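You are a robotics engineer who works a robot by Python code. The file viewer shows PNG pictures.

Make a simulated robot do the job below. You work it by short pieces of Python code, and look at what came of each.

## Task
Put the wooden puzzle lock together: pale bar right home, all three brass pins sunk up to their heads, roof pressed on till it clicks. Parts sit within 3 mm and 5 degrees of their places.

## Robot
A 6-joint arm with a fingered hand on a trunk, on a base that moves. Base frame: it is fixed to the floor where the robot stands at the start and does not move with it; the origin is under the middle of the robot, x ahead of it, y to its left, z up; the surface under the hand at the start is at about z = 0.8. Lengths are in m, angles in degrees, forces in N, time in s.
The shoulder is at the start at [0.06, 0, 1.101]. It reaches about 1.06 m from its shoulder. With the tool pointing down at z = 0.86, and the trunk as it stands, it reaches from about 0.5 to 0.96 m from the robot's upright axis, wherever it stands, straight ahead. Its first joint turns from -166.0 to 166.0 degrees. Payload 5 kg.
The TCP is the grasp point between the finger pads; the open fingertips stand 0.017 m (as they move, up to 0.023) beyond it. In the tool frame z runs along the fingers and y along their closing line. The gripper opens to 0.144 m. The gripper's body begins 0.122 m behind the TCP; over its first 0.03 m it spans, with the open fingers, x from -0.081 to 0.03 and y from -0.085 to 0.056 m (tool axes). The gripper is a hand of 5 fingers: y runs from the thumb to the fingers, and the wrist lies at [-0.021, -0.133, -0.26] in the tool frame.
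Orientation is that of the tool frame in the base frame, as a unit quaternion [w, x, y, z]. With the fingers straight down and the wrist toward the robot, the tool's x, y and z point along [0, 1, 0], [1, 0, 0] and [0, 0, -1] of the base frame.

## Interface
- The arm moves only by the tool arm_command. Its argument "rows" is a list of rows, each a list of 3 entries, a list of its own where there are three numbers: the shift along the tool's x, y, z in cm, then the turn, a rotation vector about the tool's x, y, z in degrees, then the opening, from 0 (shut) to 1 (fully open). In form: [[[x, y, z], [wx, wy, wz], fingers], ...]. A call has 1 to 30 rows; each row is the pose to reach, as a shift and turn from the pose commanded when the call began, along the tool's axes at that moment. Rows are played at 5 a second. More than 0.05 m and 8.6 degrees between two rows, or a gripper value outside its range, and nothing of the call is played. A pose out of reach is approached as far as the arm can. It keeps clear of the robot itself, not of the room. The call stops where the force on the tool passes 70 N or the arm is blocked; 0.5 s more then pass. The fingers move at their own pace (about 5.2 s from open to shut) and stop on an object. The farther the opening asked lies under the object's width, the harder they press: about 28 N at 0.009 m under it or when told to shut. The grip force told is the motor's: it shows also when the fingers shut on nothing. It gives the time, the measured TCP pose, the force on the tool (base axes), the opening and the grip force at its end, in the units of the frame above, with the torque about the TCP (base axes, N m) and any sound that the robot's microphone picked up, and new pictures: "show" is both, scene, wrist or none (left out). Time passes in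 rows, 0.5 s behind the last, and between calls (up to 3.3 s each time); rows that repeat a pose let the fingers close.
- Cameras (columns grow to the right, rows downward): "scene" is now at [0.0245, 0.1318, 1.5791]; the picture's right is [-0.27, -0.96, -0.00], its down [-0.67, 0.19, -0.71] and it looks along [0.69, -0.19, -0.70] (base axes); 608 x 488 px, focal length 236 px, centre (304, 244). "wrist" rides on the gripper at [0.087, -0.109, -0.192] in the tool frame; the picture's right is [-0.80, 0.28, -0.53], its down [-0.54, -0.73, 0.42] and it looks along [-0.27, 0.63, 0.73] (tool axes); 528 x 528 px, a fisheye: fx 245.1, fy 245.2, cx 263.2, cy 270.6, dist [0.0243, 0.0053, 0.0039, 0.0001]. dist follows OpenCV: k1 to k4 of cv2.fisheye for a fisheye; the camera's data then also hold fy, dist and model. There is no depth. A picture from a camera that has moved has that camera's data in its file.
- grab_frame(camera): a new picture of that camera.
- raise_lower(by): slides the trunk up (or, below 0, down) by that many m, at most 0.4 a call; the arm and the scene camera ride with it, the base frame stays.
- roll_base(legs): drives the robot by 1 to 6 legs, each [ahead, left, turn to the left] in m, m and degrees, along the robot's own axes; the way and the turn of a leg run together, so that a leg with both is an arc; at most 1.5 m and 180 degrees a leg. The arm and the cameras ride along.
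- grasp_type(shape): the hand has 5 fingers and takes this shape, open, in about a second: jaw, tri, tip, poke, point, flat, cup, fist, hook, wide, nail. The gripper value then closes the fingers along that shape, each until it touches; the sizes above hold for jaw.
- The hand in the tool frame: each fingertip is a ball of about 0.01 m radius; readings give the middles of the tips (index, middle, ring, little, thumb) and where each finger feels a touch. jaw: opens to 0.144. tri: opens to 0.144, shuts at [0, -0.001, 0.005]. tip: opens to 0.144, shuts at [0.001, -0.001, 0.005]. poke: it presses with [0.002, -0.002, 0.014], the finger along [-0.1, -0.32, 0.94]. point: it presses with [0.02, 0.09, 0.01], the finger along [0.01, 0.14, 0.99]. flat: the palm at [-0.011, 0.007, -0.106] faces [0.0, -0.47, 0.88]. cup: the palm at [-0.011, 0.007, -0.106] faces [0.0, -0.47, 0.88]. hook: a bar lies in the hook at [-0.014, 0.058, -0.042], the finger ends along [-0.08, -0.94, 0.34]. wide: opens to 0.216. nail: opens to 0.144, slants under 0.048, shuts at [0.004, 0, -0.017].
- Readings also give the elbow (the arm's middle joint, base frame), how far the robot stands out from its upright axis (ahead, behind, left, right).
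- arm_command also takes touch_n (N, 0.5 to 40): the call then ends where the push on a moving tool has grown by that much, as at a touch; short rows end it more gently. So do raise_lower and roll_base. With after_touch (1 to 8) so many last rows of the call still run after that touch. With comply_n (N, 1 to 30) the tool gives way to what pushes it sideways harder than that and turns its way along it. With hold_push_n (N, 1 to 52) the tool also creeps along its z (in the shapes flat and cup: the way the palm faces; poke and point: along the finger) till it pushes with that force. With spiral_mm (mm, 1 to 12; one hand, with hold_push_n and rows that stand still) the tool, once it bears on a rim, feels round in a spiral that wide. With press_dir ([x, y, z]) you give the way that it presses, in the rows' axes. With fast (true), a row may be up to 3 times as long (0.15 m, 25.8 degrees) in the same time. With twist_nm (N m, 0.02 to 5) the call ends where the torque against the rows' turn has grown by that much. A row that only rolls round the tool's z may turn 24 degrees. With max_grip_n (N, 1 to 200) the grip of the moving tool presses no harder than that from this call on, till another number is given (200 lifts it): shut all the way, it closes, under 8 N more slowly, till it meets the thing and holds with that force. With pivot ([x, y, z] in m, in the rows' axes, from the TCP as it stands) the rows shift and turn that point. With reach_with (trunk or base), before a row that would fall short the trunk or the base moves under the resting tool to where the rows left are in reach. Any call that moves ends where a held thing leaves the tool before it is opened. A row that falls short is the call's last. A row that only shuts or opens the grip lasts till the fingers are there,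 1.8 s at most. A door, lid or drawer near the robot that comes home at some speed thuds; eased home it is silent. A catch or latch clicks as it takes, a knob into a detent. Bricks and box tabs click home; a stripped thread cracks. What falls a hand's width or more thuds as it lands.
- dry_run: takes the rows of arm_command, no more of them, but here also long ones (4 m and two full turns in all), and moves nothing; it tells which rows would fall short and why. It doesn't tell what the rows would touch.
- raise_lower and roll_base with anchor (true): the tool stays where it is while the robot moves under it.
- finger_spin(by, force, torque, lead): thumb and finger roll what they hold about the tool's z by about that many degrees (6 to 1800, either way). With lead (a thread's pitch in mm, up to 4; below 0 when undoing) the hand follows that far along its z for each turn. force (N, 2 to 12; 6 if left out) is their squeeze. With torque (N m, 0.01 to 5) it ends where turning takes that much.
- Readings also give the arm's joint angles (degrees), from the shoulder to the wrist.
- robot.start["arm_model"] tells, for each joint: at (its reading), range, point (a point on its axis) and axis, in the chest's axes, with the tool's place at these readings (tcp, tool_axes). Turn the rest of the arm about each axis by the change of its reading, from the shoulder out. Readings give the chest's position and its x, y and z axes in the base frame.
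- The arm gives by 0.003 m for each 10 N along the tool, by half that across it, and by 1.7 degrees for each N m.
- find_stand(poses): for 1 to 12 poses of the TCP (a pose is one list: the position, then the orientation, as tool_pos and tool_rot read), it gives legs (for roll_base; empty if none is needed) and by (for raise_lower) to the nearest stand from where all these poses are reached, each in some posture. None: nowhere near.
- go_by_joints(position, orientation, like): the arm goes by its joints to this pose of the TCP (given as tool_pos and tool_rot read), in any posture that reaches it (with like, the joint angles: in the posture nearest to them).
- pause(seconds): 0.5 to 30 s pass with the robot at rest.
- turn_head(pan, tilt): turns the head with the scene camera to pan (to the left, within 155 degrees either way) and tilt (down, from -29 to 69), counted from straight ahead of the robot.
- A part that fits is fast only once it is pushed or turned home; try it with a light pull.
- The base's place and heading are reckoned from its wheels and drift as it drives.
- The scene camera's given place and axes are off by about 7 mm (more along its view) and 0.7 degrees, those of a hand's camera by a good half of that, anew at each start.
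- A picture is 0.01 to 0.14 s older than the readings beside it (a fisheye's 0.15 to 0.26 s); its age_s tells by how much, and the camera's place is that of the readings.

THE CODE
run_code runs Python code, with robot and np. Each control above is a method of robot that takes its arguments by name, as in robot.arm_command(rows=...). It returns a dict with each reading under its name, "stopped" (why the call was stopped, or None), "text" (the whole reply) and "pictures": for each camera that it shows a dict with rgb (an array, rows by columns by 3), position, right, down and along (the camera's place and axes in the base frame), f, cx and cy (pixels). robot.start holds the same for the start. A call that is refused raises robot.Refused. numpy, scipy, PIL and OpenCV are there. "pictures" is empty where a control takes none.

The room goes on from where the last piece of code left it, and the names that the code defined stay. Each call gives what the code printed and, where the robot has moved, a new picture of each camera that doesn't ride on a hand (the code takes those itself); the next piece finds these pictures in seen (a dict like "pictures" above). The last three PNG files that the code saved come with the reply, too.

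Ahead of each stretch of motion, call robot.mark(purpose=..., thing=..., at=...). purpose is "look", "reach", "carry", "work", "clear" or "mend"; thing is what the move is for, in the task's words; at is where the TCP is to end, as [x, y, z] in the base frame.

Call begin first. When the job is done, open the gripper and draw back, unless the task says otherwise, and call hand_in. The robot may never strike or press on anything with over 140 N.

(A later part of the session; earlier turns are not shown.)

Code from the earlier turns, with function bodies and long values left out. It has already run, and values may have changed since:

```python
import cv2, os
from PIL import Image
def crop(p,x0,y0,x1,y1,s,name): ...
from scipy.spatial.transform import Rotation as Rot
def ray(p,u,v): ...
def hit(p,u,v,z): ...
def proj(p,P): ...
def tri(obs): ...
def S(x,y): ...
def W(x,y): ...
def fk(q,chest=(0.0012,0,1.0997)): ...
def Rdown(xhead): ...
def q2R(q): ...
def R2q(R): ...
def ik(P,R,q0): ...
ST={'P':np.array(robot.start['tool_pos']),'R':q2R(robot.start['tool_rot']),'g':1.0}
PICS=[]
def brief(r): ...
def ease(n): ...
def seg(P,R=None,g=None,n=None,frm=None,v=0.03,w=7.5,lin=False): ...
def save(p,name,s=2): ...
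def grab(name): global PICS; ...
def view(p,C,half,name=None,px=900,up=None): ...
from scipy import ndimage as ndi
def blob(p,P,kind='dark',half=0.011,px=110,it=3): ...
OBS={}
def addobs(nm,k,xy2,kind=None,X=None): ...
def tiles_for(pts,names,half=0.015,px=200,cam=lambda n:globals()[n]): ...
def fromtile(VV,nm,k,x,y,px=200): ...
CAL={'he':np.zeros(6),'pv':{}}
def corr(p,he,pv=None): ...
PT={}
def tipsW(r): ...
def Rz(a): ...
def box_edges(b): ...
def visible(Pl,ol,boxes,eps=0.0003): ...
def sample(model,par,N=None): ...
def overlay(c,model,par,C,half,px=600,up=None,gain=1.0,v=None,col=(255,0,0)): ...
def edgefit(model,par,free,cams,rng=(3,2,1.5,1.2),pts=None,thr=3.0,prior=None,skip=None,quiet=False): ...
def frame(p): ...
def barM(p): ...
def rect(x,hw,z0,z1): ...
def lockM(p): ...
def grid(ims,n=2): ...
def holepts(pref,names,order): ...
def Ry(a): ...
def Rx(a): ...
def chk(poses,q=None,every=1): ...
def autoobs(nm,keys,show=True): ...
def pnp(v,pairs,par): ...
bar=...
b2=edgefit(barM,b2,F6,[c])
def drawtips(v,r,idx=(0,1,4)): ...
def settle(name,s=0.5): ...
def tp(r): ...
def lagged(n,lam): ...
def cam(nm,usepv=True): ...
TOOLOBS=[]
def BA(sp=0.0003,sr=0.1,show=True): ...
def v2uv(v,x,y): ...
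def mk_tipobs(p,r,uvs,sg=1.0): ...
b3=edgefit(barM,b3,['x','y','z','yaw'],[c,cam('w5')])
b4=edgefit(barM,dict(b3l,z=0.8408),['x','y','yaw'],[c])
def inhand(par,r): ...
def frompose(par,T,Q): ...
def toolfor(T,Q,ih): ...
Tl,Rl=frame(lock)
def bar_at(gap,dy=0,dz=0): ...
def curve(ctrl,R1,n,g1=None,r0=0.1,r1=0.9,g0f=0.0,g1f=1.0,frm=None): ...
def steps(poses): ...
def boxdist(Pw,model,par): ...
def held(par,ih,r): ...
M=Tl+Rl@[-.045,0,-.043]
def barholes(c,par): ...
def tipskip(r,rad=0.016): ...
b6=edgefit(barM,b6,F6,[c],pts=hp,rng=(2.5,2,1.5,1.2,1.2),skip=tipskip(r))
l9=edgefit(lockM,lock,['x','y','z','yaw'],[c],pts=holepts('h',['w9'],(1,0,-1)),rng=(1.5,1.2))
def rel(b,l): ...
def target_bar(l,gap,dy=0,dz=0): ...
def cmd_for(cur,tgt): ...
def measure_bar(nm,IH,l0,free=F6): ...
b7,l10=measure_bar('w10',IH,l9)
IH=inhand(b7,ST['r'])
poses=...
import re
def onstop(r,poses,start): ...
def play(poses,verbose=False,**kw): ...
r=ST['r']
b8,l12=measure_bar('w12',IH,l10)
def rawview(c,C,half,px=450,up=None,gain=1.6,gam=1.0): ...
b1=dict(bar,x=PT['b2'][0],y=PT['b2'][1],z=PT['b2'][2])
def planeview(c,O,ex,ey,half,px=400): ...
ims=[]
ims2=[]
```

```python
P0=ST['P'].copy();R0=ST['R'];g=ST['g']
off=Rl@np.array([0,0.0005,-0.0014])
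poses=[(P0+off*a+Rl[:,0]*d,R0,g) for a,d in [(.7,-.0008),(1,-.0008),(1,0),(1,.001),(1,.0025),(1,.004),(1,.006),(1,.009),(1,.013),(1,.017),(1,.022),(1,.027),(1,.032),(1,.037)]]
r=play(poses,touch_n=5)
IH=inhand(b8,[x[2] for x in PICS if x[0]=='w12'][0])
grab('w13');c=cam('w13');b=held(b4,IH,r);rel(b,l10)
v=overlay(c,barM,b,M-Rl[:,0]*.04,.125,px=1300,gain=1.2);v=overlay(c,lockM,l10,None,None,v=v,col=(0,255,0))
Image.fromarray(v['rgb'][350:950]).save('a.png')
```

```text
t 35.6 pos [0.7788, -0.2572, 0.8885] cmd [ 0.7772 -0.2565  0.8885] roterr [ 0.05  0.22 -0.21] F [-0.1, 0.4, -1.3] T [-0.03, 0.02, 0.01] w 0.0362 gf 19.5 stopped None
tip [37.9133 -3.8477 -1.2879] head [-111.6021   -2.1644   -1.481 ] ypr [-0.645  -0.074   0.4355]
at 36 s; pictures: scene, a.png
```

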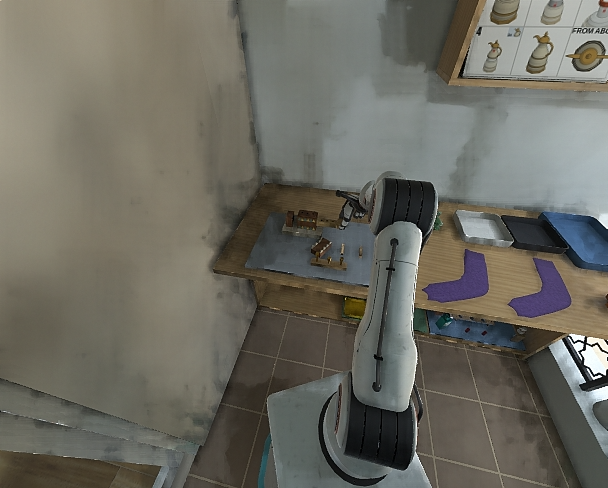

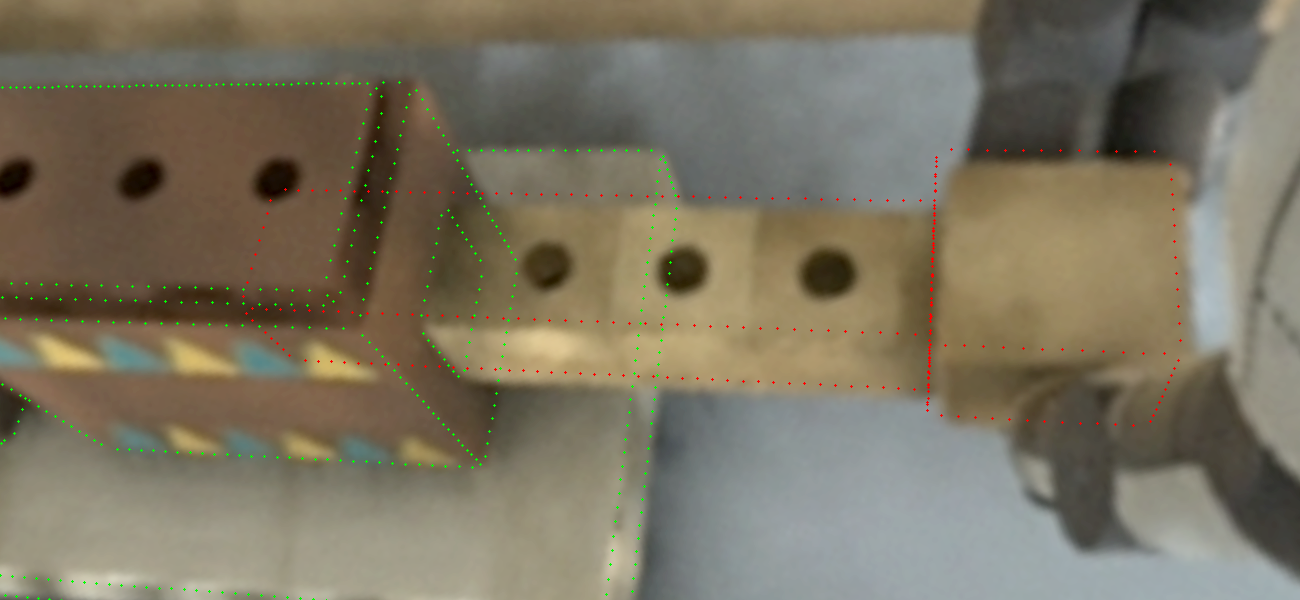

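```python
P0=ST['P'].copy();R0=ST['R']
ds=list(np.arange(.004,.0701,.005))+[.073,.076,.079,.082,.085,.088,.0905,.0925,.094,.0955,.097,.0985,.1]
poses=[(P0+Rl[:,0]*d,R0,g) for d in ds]
robot.mark(purpose='work',thing='pale bar',at=(P0+Rl[:,0]*.096).tolist())
r=play(poses,touch_n=7,verbose=True);print((ST['P']-P0)@Rl,(tp(r)[0]-P0)@Rl)
settle('w14');r=ST['r'];print(r['mean force']);c=cam('w14')
b=held(b4,IH,r);rel(b,l10)
v=overlay(c,lockM,l10,M+Rl[:,0]*.03,.125,px=1300,gain=1.2,col=(0,255,0))
Image.fromarray(v['rgb'][250:1050]).save('a.png');save(w14,'w.png')
```

```text
t 39.4 pos [0.8094, -0.194, 0.8872] cmd [ 0.8088 -0.1937  0.8885] roterr [ 0.15 -0.03  0.18] F [3.5, 1.1, -2.7] T [0.0, 0.01, -0.02] w 0.0355 gf 19.9 stopped stopped in row 16: the force on the tool changed by as much as was asked; the commanded pose now lies on the row's line, as far along as the tool got
t: 39.4
tool_pos: [0.8094, -0.194, 0.8872]
tool_rot: [-0.085, 0.849, 0.507, 0.123]
contact_force: [3.5, 1.1, -2.7]
torque: [0.0, 0.01, -0.02]
grip_width: 0.0355
grasp_force: 19.9
shape: tri
fingertips: [[0.0122, 0.0276, 0.0062], [-0.0119, 0.0288, 0.0039], [-0.0356, -0.0055, -0.0936], [-0.0516, -0.0087, -0.0995], [0.0003, -0.0266, 0.0032]]
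touch: [[0.0113, 0.021, 0.0052], [-0.012, 0.0211, 0.005], -, -, [0.0009, -0.0169, 0.003]]
joint angles: [20.4, 42.4, 0.0, 82.3, 22.6, 21.9, -15.6]
elbow: [0.3121, -0.0926, 1.3362]
joints allow a turn about the tool's z of: [0.0, 0.0]
trunk travel left (down, up): [-0.51, 0.08]
robot x, y, heading: [-0.0012, -0.0006, -0.3]
stands out: [0.877, 0.319, 0.319, 0.319]
chest position: [0.0027, -0.0003, 1.1001]
chest axes: [[1.0, 0.0006, -0.002], [-0.0006, 1.0, 0.0003], [0.002, -0.0003, 1.0]]
head pan, tilt: [-15.7, 44.4]
stopped in row 16: the force on the tool changed by as much as was asked; the commanded pose now lies on the row's line, as far along as the tool got
[ 0.0703 -0.      0.    ] [ 0.0703 -0.0007 -0.0013]
t 39.9 pos [0.8093, -0.1941, 0.8871] cmd [ 0.8088 -0.1937  0.8885] roterr [ 0.15 -0.03  0.18] F [3.7, 0.2, -3.4] T [-0.03, 0.06, 0.0] w 0.0355 gf 19.7 stopped None
[3.6, 0.73, -2.62]
tip [108.0669  -1.6979  -2.1503] head [-41.4549  -1.0298  -2.8606] ypr [-0.256  -0.2722  0.2541]
at 40 s; pictures: scene, a.png, w.png
```

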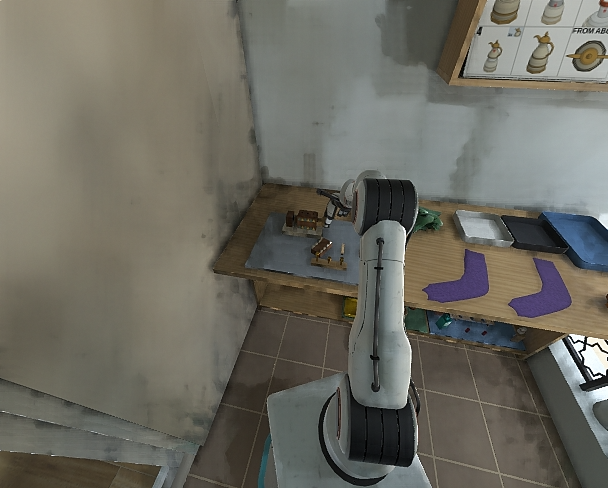

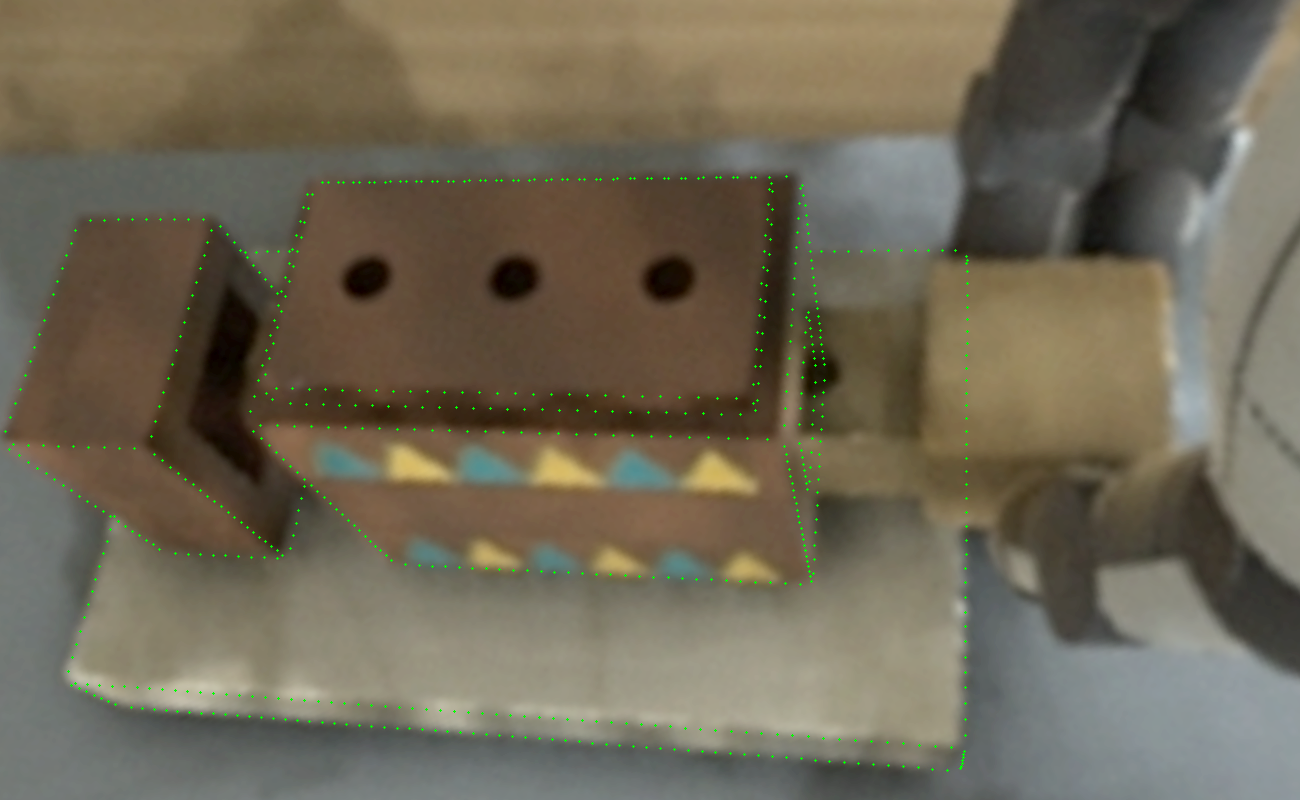

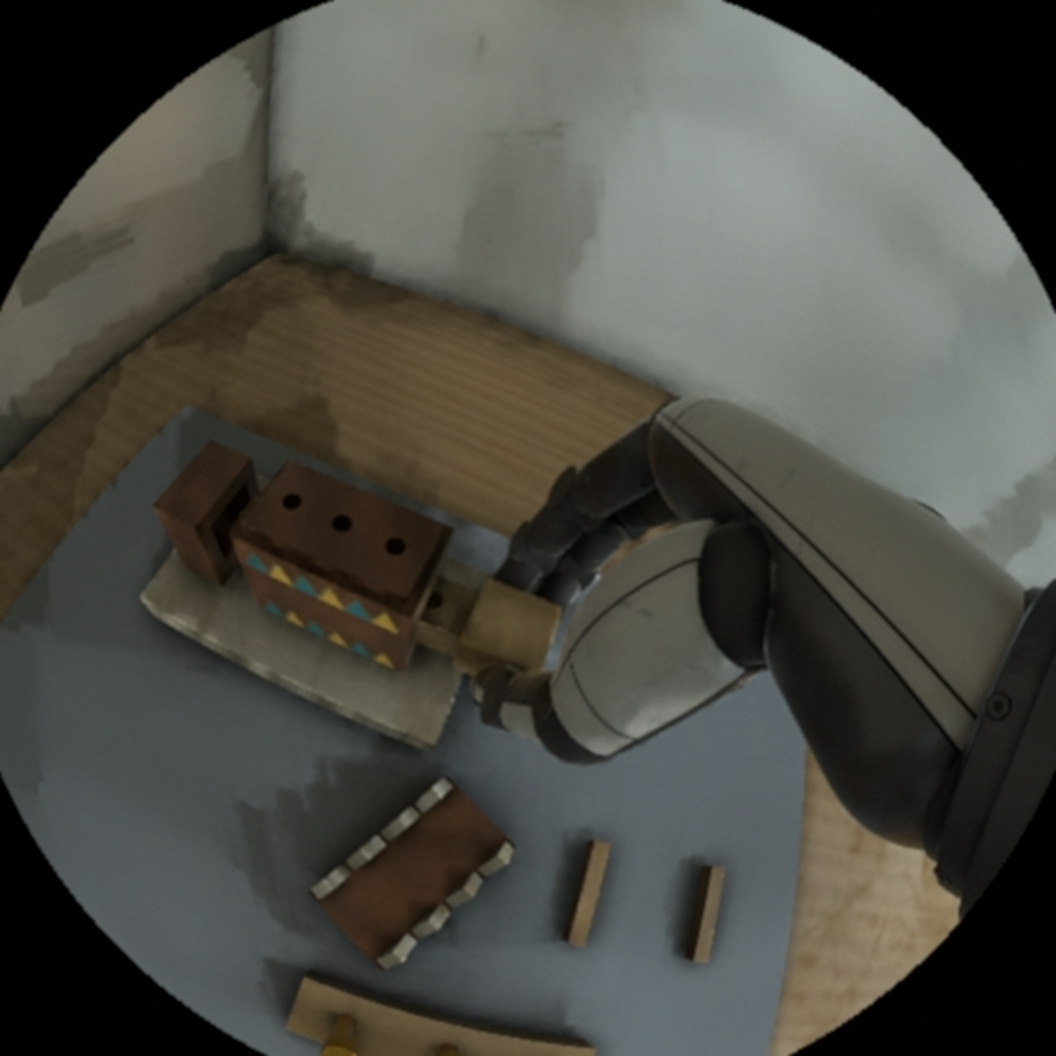

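```python
P0=ST['P'].copy();R0=ST['R'];off=Rl@np.array([0,-0.0008,-0.0008])
poses=[(P0+off*a+Rl[:,0]*d,R0,g) for a,d in [(.6,.001),(1,.003),(1,.0055),(1,.008),(1,.0105),(1,.013),(1,.0155),(1,.018),(1,.02),(1,.022),(1,.0235),(1,.025),(1,.026),(1,.027),(1,.028),(1,.029)]]
r=play(poses,touch_n=11);print((ST['P']-P0)@Rl,(tp(r)[0]-P0)@Rl,r['touch'])
settle('w15');r=ST['r'];print(np.array(r['mean force'])@Rl);c=cam('w15')
b=held(b4,IH,r);rel(b,l10)
v=overlay(c,lockM,l10,M+Rl[:,0]*.03,.125,px=1300,gain=1.2,col=(0,255,0))
Image.fromarray(v['rgb'][250:1050]).save('a.png')
```

```text
t 43.5 pos [0.8209, -0.1734, 0.8871] cmd [ 0.8225 -0.1681  0.8877] roterr [-0.26  0.01 -0.  ] F [-3.5, -8.2, -2.1] T [-0.05, 0.07, -0.06] w 0.0355 gf 19.6 stopped None
[ 0.029  -0.0008 -0.0008] [ 0.0236 -0.0017 -0.0014] [[0.0109, 0.0191, 0.0053], [-0.0128, 0.0205, 0.0066], None, None, [-0.0015, -0.0174, 0.0036]]
t 44.0 pos [0.821, -0.1733, 0.8871] cmd [ 0.8225 -0.1681  0.8877] roterr [-0.26  0.01 -0.  ] F [-3.0, -8.0, -1.8] T [-0.03, 0.04, -0.06] w 0.0355 gf 19.8 stopped None
[-8.2587 -0.6482 -2.48  ]
tip [131.8006  -3.293   -3.1498] head [-17.7197  -2.1605  -2.8698] ypr [-0.4339  0.1073  0.1095]
at 44 s; pictures: scene, a.png
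```

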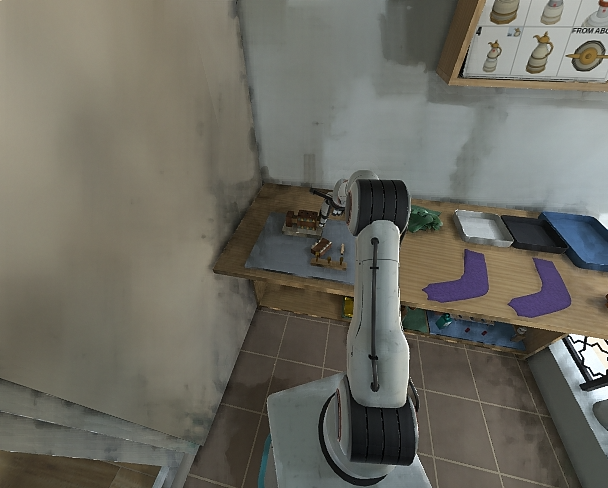

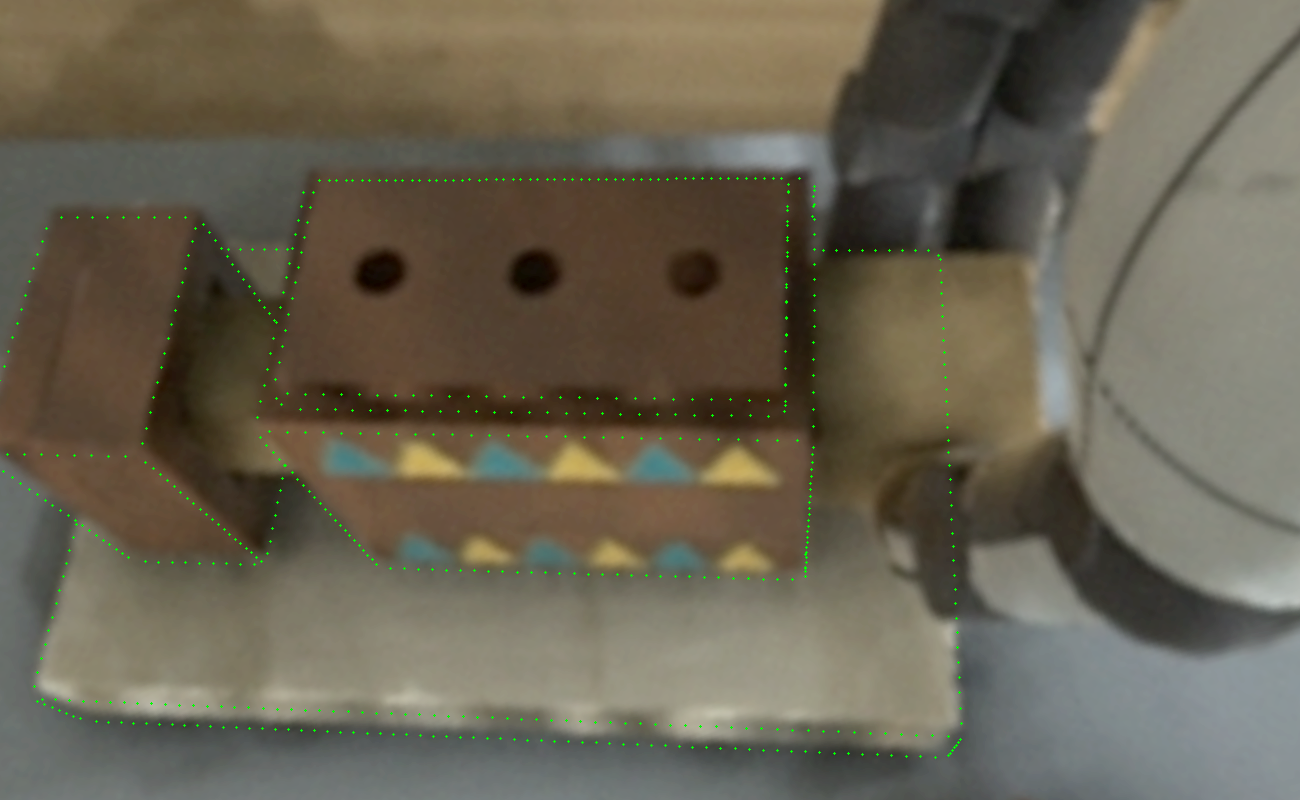

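```python
autoobs('w14',['h1','h2','h3','y1','y2','y3'])
c=cam('w15');autoobs('w15',['h1','h2','h3'])
l15=edgefit(lockM,l10,['x','y','z','yaw'],[c],pts=holepts('h',['w15'],(1,0,-1)),rng=(2,1.5,1.2))
T,R=frame(l15)
for xy in [(1031,262),(1042,420)]: print('head end',(hit(v,*xy,T[2]-.0433+.0125+.0083)-T)@R)
ims=[]
for nm in ['w3','w4c','w8','w9']:
    for k in ['pL','pM','pR']:
        v_=rawview(cam(nm),PT[k]-[0,0,.02],.032,px=400,up=[0,0,1],gain=1.3,gam=.7);cv2.putText(v_['rgb'],nm+k,(5,20),0,.6,(255,255,0))
        for z in np.arange(0,.061,.01): cv2.circle(v_['rgb'],tuple(int(a) for a in proj(v_,PT[k]-[0,0,z])[0]),1,(255,0,0),-1)
        ims.append(v_['rgb'])
Image.fromarray(grid(ims,3)).save('a.png')
```

```text
n 545 med 0.16 {'x': (0.8535, 0.0001), 'y': (-0.1162, 0.0), 'z': (0.919, 0.0001), 'yaw': (63.1589, 0.0377)}
head end [-0.0875 -0.0732 -0.0225]
head end [-0.0871 -0.0359 -0.0225]
at 44 s; pictures: a.png
```

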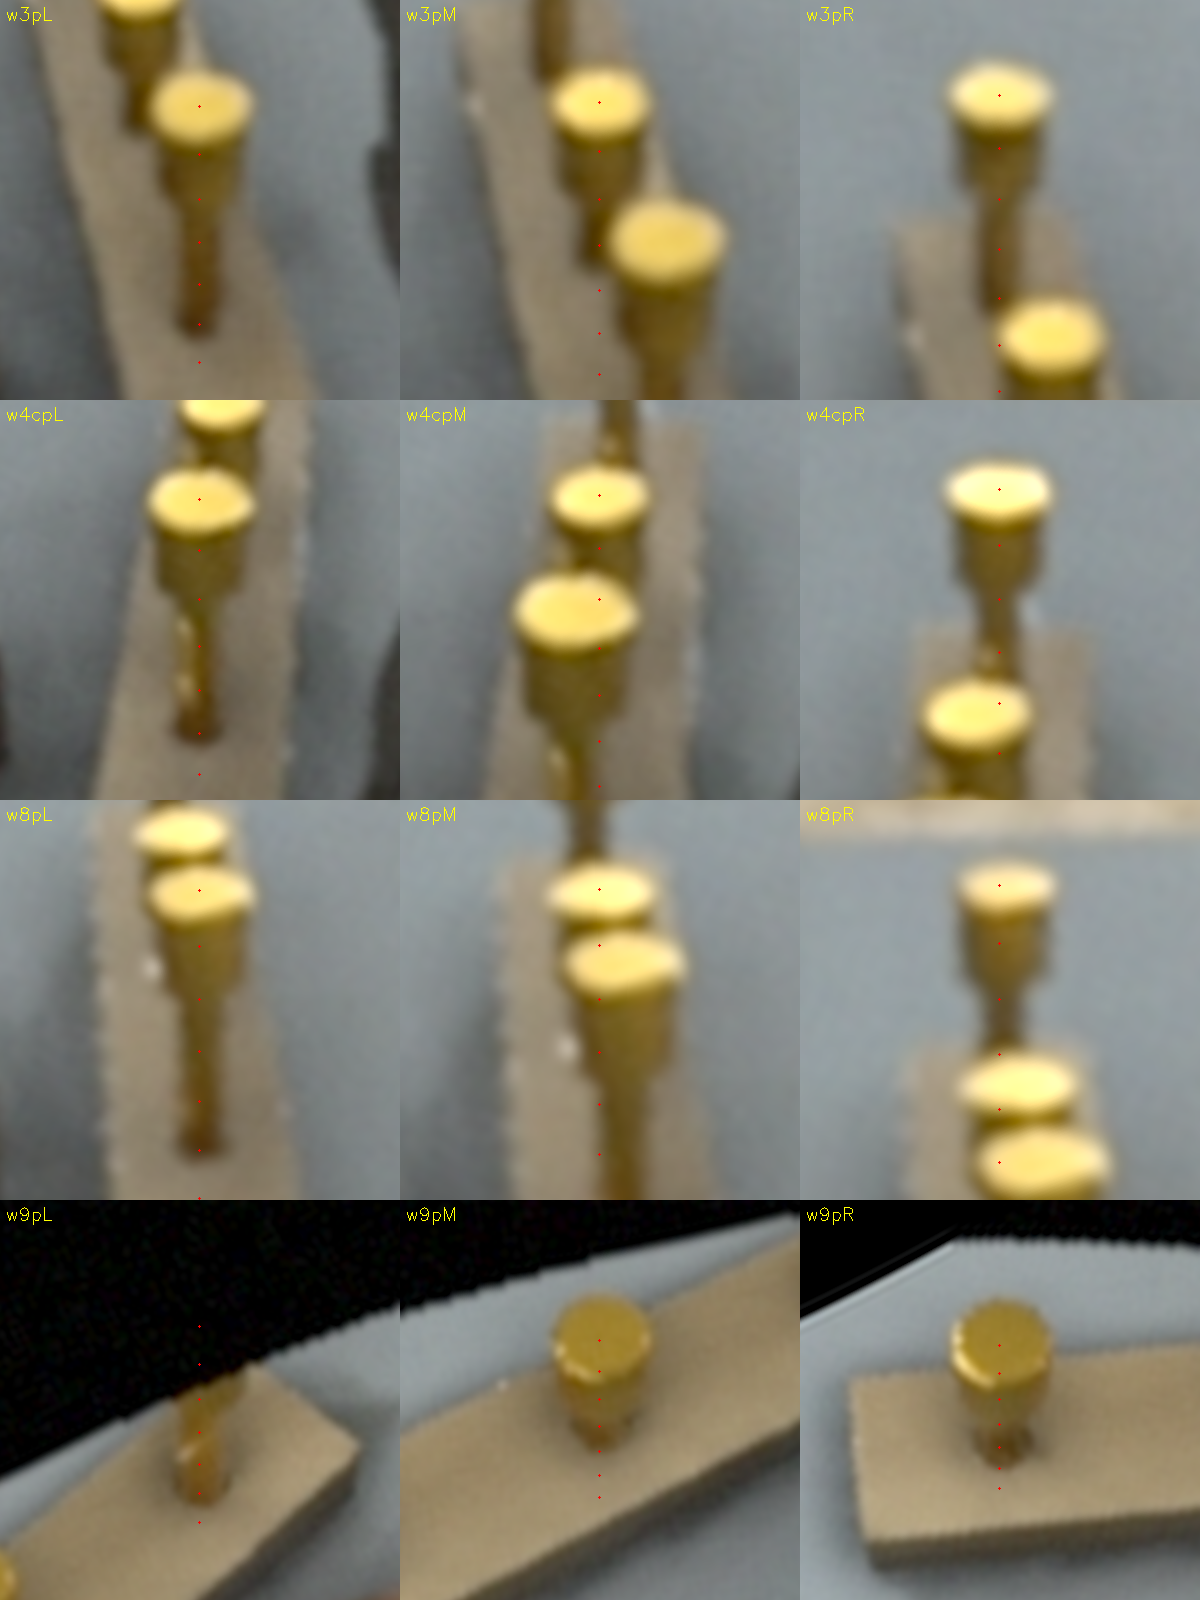

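```python
for xy in [(1031,512),(1042,670)]: print('head end',(hit(v,*xy,T[2]-.0433+.0125+.0083)-T)@R)
T2,R2=frame(b2);ims=[]
for nm in ['w4c','w4']:
    im,g_=planeview(cam(nm),T2+R2@[0,.0132,-.0125],R2[:,0],-R2[:,2],0.095,1200)
    im=ndi.gaussian_filter(im[450:750].mean(2),3);m=np.median(im[130:170,400:900]);ims.append(np.clip((im-m)*14+128,0,255).astype(np.uint8))
Image.fromarray(np.vstack(ims)).save('a.png')
for hd in (63,45,35):
    print(hd)
    for P in [PT['pL'],PT['pM'],PT['pR'],PT['pR']+[0,0,.08],PT['h2']+[0,0,.07],PT['h3']+[0,0,.01]]:
        q,cst=ik(P,Rdown(hd),[15,30,0,100,-30,30,40]);print('  ',P.round(2),q.round(),round(cst,5))
```

```text
head end [-0.0838 -0.0162 -0.0225]
head end [-0.0836  0.0145 -0.0225]
63
   [ 0.63 -0.1   0.88] [  7.  18.   0. 121. -68.  15.  76.] 0.0
   [ 0.61 -0.14  0.87] [ 13.  18.   0. 124. -79.  10.  85.] 0.0
   [ 0.59 -0.18  0.87] [ 20.  16.   0. 125. -66.   5.  69.] 0.0
   [ 0.59 -0.18  0.95] [ 20.   7.   0. 123. -22.  16.  19.] 0.0
   [ 0.85 -0.12  0.99] [  6.  42.   0.  66. -32.  45.  21.] 0.0
   [ 0.84 -0.14  0.93] [  9.  43.   0.  72. -31.  36.  25.] 0.0
45
   [ 0.63 -0.1   0.88] [  2.  20.   0. 118. -71.  32.  88.] 0.0
   [ 0.61 -0.14  0.87] [  8.  20.   0. 122. -77.  26.  93.] 0.0
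   [ 0.59 -0.18  0.87] [ 14.  17.   0. 124. -77.  22.  90.] 0.0
   [ 0.59 -0.18  0.95] [ 14.   8.   0. 121. -54.  29.  62.] 0.0
   [ 0.85 -0.12  0.99] [  3.  45.   0.  61. -47.  58.  42.] 0.0
   [ 0.84 -0.14  0.93] [  5.  46.   0.  68. -48.  49.  49.] 0.0
35
   [ 0.63 -0.1   0.88] [ -0.  22.   0. 115. -70.  41.  92.] 0.0
   [ 0.61 -0.14  0.87] [  5.  21.   0. 119. -74.  35.  96.] 0.0
   [ 0.59 -0.18  0.87] [ 12.  18.   0. 122. -75.  31.  94.] 0.0
   [ 0.59 -0.18  0.95] [ 12.  10.   0. 119. -60.  38.  73.] 0.0
   [ 0.85 -0.12  0.99] [  2.  48.   0.  56. -53.  67.  49.] 0.0
   [ 0.84 -0.14  0.93] [  4.  49.   0.  63. -54.  58.  56.] 0.0
at 44 s; pictures: a.png
```

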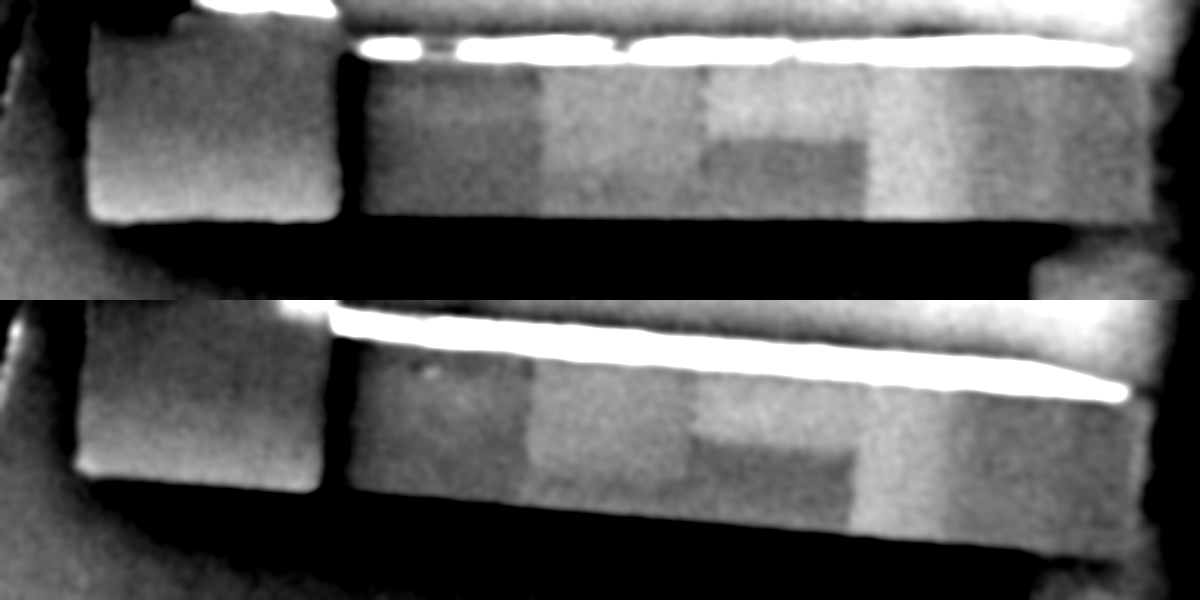

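```python
P0=ST['P'].copy();R0=ST['R']
P1=P0-Rl[:,0]*0.0035-np.array([0,0,.0005])
Pup=P1+Rl@np.array([-0.012,0.012,0.065])
robot.mark(purpose='clear',thing='pale bar',at=Pup.tolist())
poses=[(P1,R0,g),(P1,R0,0.38)]+curve([P1+Rl@np.array([-0.008,0,0.04]),Pup],R0,6,g1=0.6,frm=(P1,R0,0.38))
r=play(poses)
robot.mark(purpose='reach',thing='longest brass pin',at=PT['pL'].tolist())
r=robot.grasp_type(shape='tip');ST['r']=r;ST['g']=1.0;print(r['text'])
grab('w16');c=cam('w16');save(w16,'w.png')
v=overlay(c,lockM,l10,M+Rl[:,0]*.03,.125,px=1300,gain=1.2,col=(0,255,0))
bh=frompose(b4,*target_bar(l10,-0.1305));v=overlay(c,barM,bh,None,None,v=v)
Image.fromarray(v['rgb'][250:1050]).save('a.png')
```

```text
t 47.0 pos [0.805, -0.1788, 0.9513] cmd [ 0.8048 -0.1766  0.9522] roterr [-0.1  -0.03  0.  ] F [0.3, -0.7, 0.4] T [0.03, 0.01, -0.04] w 0.0844 gf 0.0 stopped None
t: 47.9
tool_pos: [0.805, -0.1788, 0.9514]
tool_rot: [-0.083, 0.85, 0.506, 0.122]
contact_force: [1.1, 0.9, 0.9]
torque: [0.0, 0.01, 0.03]
grip_width: 0.1311
grasp_force: 0.1
shape: tip
fingertips: [[0.0004, 0.0823, 0.0044], [-0.0136, -0.0052, -0.0656], [-0.0353, -0.0097, -0.0783], [-0.0522, -0.0111, -0.088], [-0.0006, -0.0825, 0.0026]]
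joint angles: [19.0, 36.0, 0.0, 83.1, 12.8, 27.2, -7.2]
elbow: [0.2887, -0.0776, 1.3635]
trunk travel left (down, up): [-0.51, 0.08]
robot x, y, heading: [-0.0013, -0.0007, -0.3]
stands out: [0.893, 0.319, 0.319, 0.319]
chest position: [0.0013, -0.0002, 1.1001]
chest axes: [[1.0, 0.0, -0.0015], [0.0, 1.0, 0.0002], [0.0015, -0.0002, 1.0]]
head pan, tilt: [-15.7, 44.4]
at 48 s; pictures: scene, w.png, a.png
```

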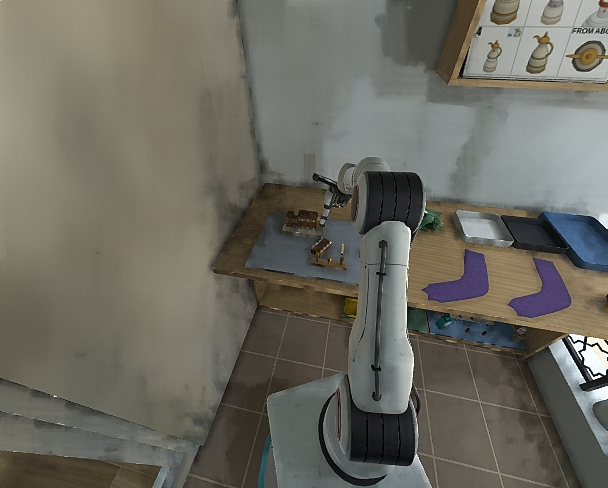

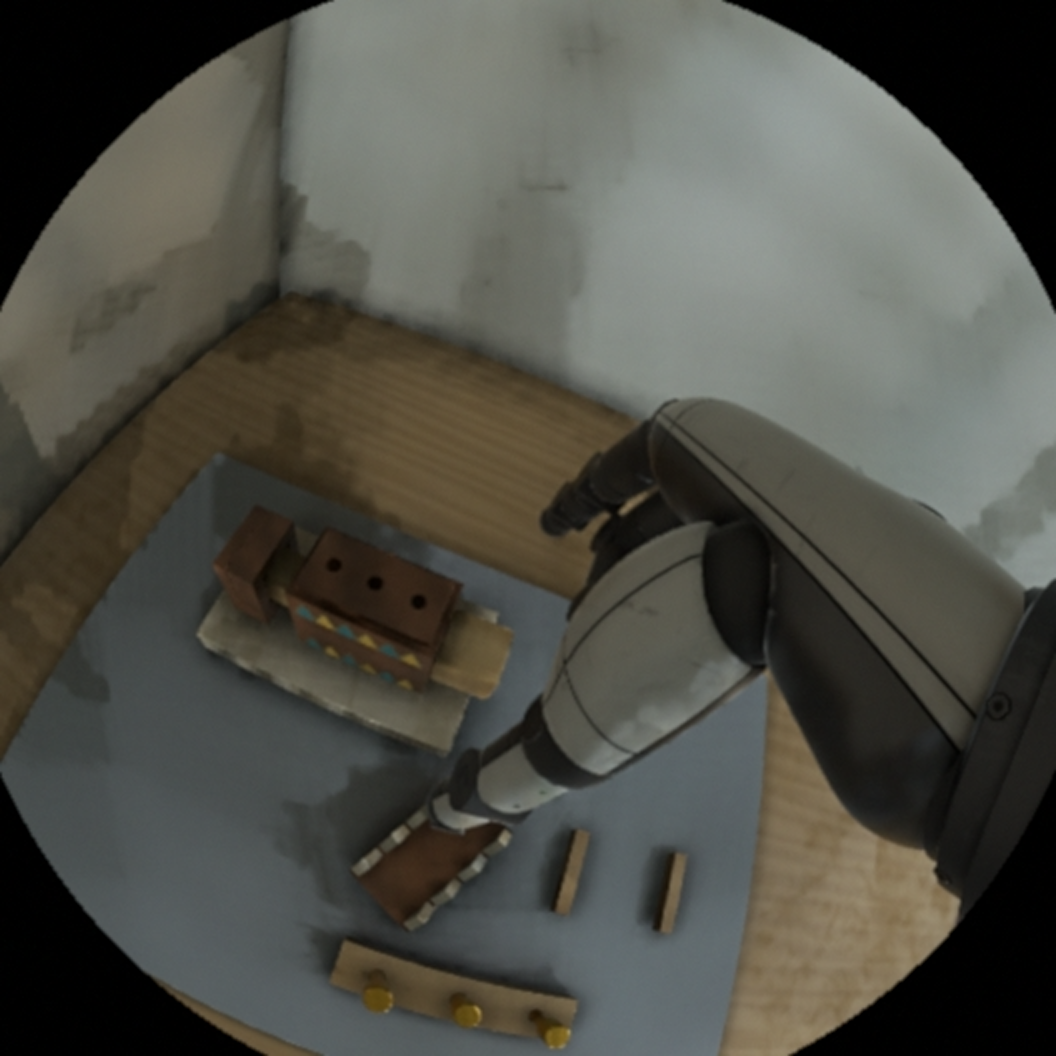

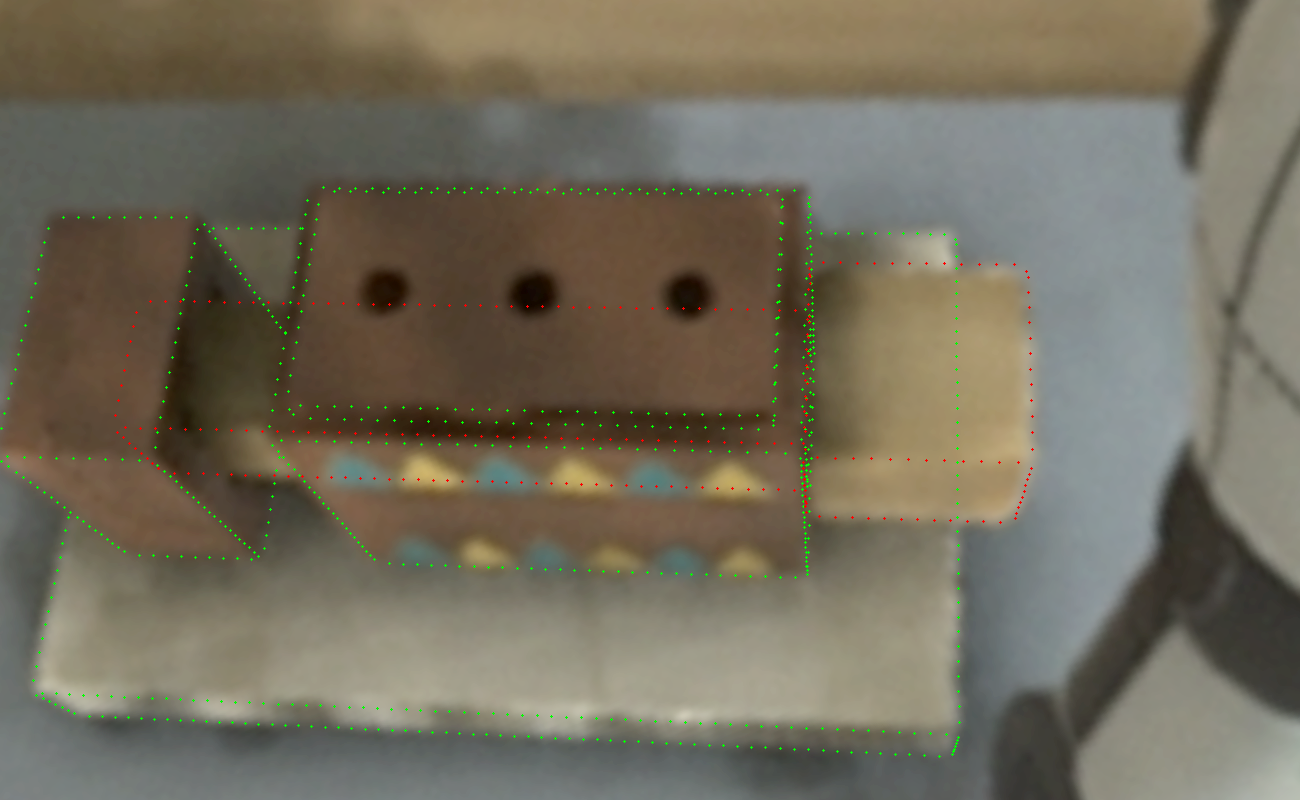

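```python
autoobs('w16',['h1','h2','h3','y1','y2','y3'])
Rp=Rdown(42)@Rx(-3)
Pp=PT['pL']+[0,0,0.03]
r=play(curve([[0.68,-0.11,0.96],Pp],Rp,20,g1=0.24,r0=0,r1=.85,g1f=0.6))
settle('w17');r=ST['r'];print(r['fingertips']);c=cam('w17');save(w17,'w.png')
im,VV=tiles_for({k:PT[k] for k in ['pL','pM','pR']},['w9','w16','w17'],half=0.015,cam=cam,px=300)
Image.fromarray(im).save('b.png')
v=rawview(c,PT['pL'],.06,px=900,up=[0,0,1],gain=1.3,gam=.7);drawtips(v,r,(0,4));Image.fromarray(v['rgb']).save('a.png')
```

```text
t 52.4 pos [0.6315, -0.0955, 0.9118] cmd [ 0.632  -0.0954  0.9116] roterr [ 0.1   0.21 -0.02] F [0.4, -0.2, -1.0] T [0.03, -0.04, -0.02] w 0.0357 gf 0.1 stopped None
t 52.9 pos [0.6315, -0.0955, 0.9118] cmd [ 0.632  -0.0954  0.9116] roterr [0.24 0.15 0.2 ] F [0.0, 0.0, -0.1] T [0.02, 0.01, 0.03] w 0.0357 gf 0.0 stopped None
[[0.0003, 0.0267, 0.0047], [-0.011, -0.0048, -0.0668], [-0.0353, -0.0097, -0.0783], [-0.0513, -0.0125, -0.0882], [0.0004, -0.0284, 0.0043]]
at 53 s; pictures: scene, w.png, b.png, a.png
```

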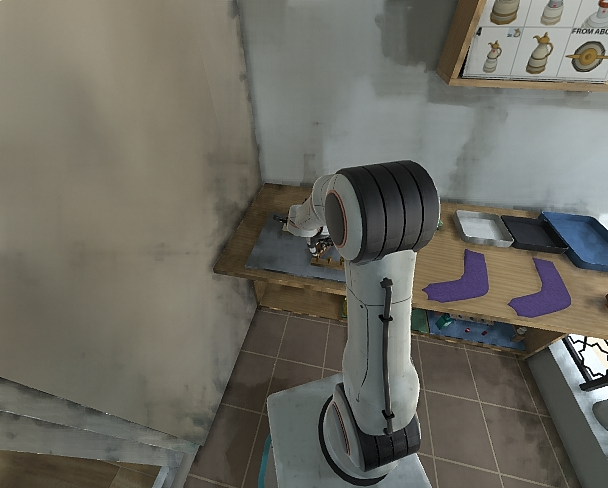

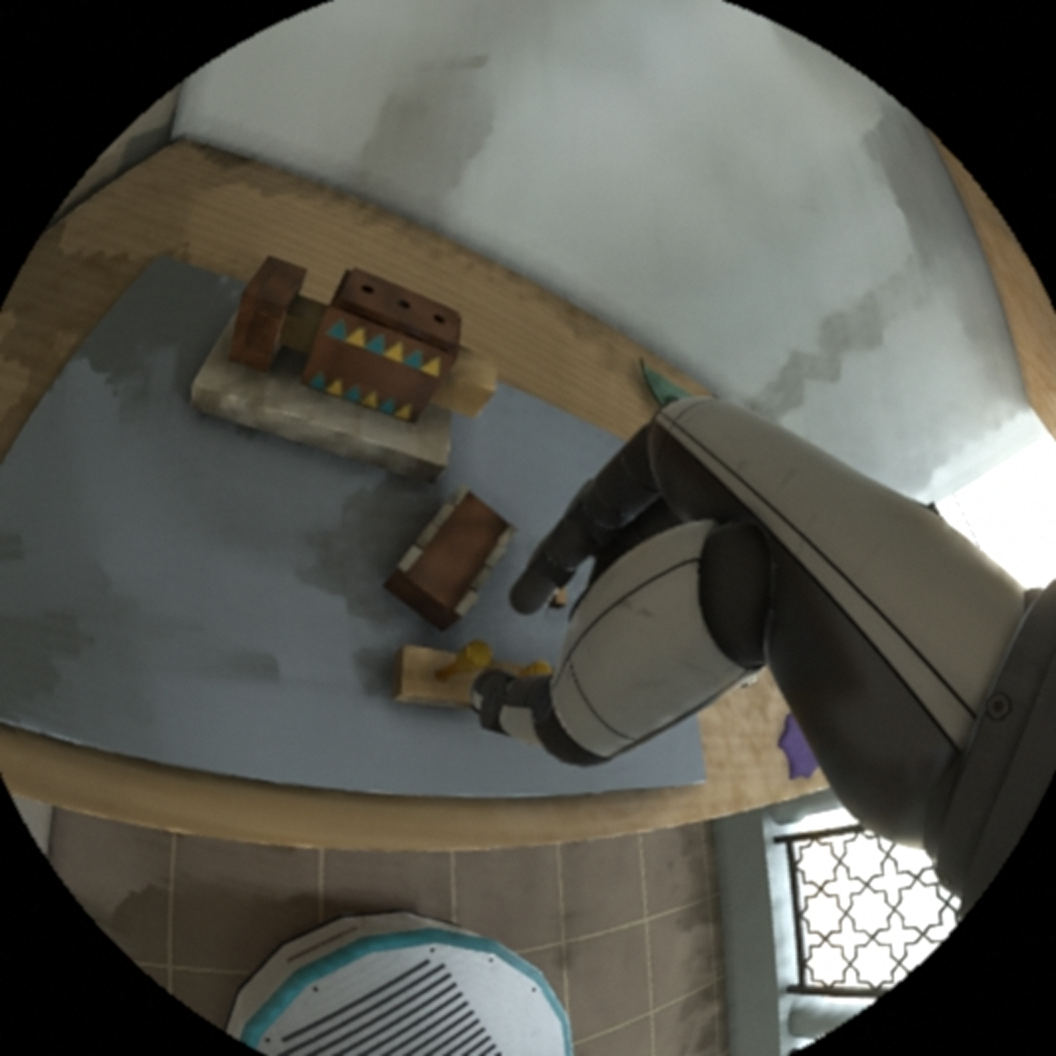

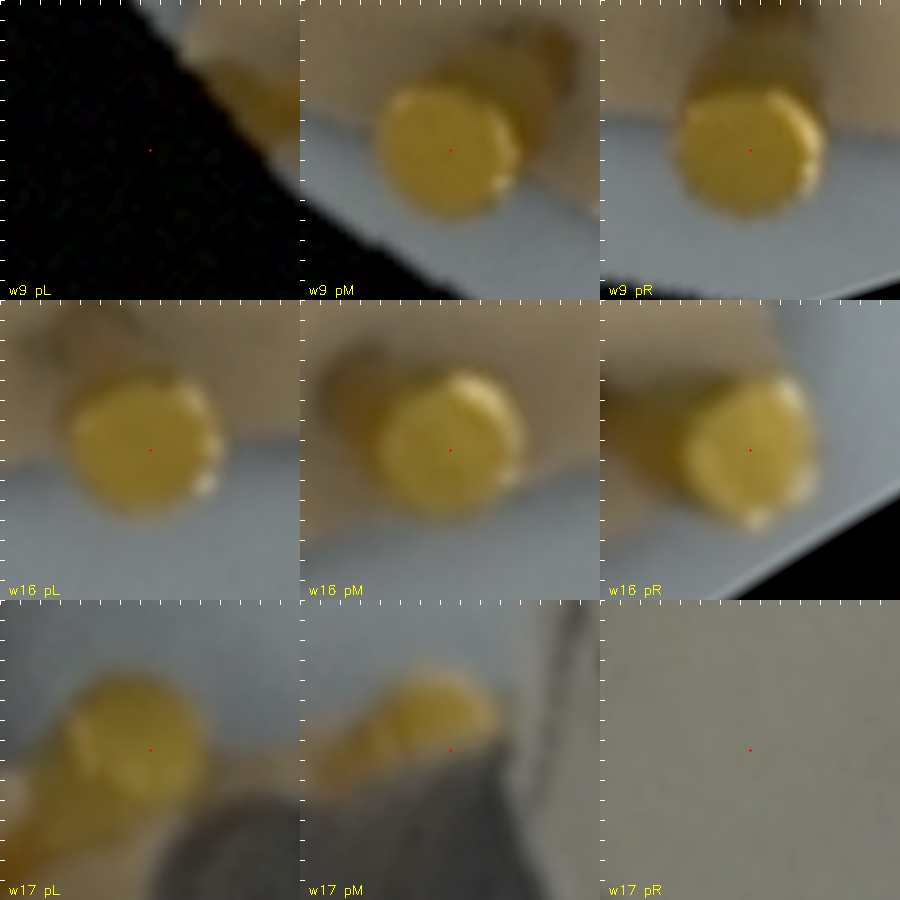

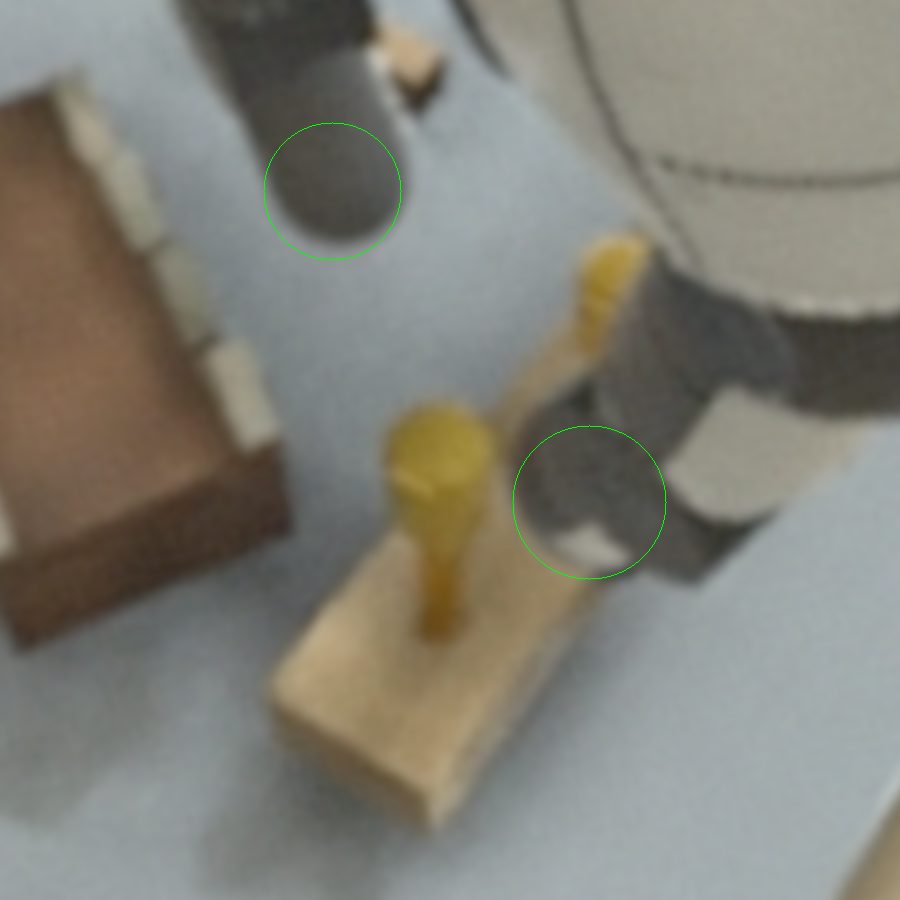

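```python
for a in [('w9','pM',446,153),('w9','pR',749,153),('w16','pL',146,448),('w16','pM',450,445),('w16','pR',751,452),('w17','pL',137,738)]: fromtile(VV,*a,px=300)
autoobs('w17',['h1','h2','h3','y1','y2','y3'])
for k in [k for k in OBS if k[0] in('w12','w15')]: OBS.pop(k)
def mk_tipobs1(p,r,i,uv,sg=1.2):
    P,R=tp(r);W_=P+R@np.array(r['fingertips'][i])
    return lambda he,X:(proj(corr(p,he),W_)[0]-uv)/sg
TOOLOBS.append(mk_tipobs1(w17,r,0,v2uv(v,338,178)))
TOOLOBS.append(lambda he,X:np.array([(X['h2'][2]-0.917)/0.0012]))
BA(0.0007,0.15)
def pin_in_tool(nm,k,uv=None):
    r=[x[2] for x in PICS if x[0]==nm][0];P,R=tp(r)
    X=hit(cam(nm,False),*(OBS[(nm,k)] if uv is None else uv),PT[k][2]-(CAL['pv'][nm][2] if nm in CAL['pv'] else 0))
    return X
X=pin_in_tool('w17','pL');print(X,PT['pL'],(X-PT['pL'])@Rdown(42))
print([f(CAL['he'],PT) for f in TOOLOBS])
```

```text
cost 49.48209589202058 n 343 he mm [5.1844 2.9224 2.5402] [0.6825 0.6375 1.0353] deg [-0.2392 -0.1895 -0.2203] [0.1016 0.1198 0.141 ]
w0 [-0.1   0.06  0.06] [-0.03  0.08  0.  ] 0.8 bad {'mFL': [-1.91, -0.05], 'pL': [-0.45, -0.4]}
w1 [ 0.37 -0.77 -0.84] [-0.06  0.2   0.09] 0.04 bad {}
w10 [ 0.14 -0.08 -0.02] [-0.03 -0.01 -0.01] 0.8 bad {}
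w14 [-0.09 -0.08 -0.29] [-0.    0.04 -0.03] 0.8 bad {}
w16 [-0.13 -0.05 -0.63] [0.01 0.03 0.03] 0.8 bad {}
w17 [-0.68  0.06  0.29] [-0.    0.2   0.13] 0.8 bad {}
w2 [-0.31  0.65  0.3 ] [ 0.03  0.08 -0.06] -0.08 bad {}
w3 [-0.27  0.25 -1.01] [ 0.03 -0.04 -0.  ] 0.02 bad {'mFR': [0.25, -0.71]}
w4c [ 0.81 -0.19  0.33] [ 0.01 -0.17 -0.06] 0.8 bad {'mBR': [0.49, -0.16], 'mFL': [-0.24, 0.75], 'mFR': [-0.92, -0.02]}
w5 [ 0.18 -0.03  0.44] [-0.09 -0.1  -0.08] 0.09 bad {'mFL': [0.4, -0.6], 'mFR': [0.72, 0.91]}
w6b [-0.07  0.04  1.32] [-0.17 -0.06 -0.09] 0.8 bad {}
w9 [ 0.19  0.1  -0.12] [-0.05 -0.1   0.01] 0.8 bad {}
b1 [0.6861 0.0047 0.8403] [0.6 0.6 1.1]
b2 [ 0.7095 -0.0068  0.8409] [0.6 0.6 1.1]
b3 [ 0.7331 -0.0187  0.8409] [0.5 0.5 1.1]
c1 [0.7362 0.0793 0.8396] [0.7 1.  2.6]
c2 [0.7563 0.062  0.8392] [0.6 1.  2.5]
c3 [0.7763 0.0459 0.8406] [0.6 1.1 2.4]
h1 [ 0.864  -0.0922  0.9175] [0.5 0.5 1. ]
h2 [ 0.8523 -0.1152  0.9176] [0.5 0.5 0.9]
h3 [ 0.8406 -0.1387  0.9176] [0.5 0.5 0.9]
mBR [ 0.7933 -0.466   0.8163] [1.5 7.1 3.8]
mFL [0.7048 0.2054 0.8143] [1.  1.4 2.8]
mFR [ 0.4525 -0.2971  0.8128] [1.3 1.6 1.8]
pL [ 0.6323 -0.0952  0.8809] [0.6 0.6 1. ]
pM [ 0.61   -0.1401  0.865 ] [0.6 0.7 1. ]
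pR [ 0.5873 -0.1848  0.873 ] [0.7 0.8 1. ]
y1 [ 0.8386 -0.086   0.8967] [0.4 0.5 1. ]
y2 [ 0.8265 -0.1099  0.8968] [0.4 0.5 1. ]
y3 [ 0.8146 -0.1338  0.8966] [0.4 0.5 0.9]
[ 0.6335 -0.0952  0.8806] [ 0.6323 -0.0952  0.8809] [0.0009 0.0008 0.0003]
[array([ 1.9939, -0.4628,  0.1713, -1.015 ]), array([-1.1867, -0.2299]), array([0.4866])]
at 53 s; pictures: none, as the robot has not moved
```

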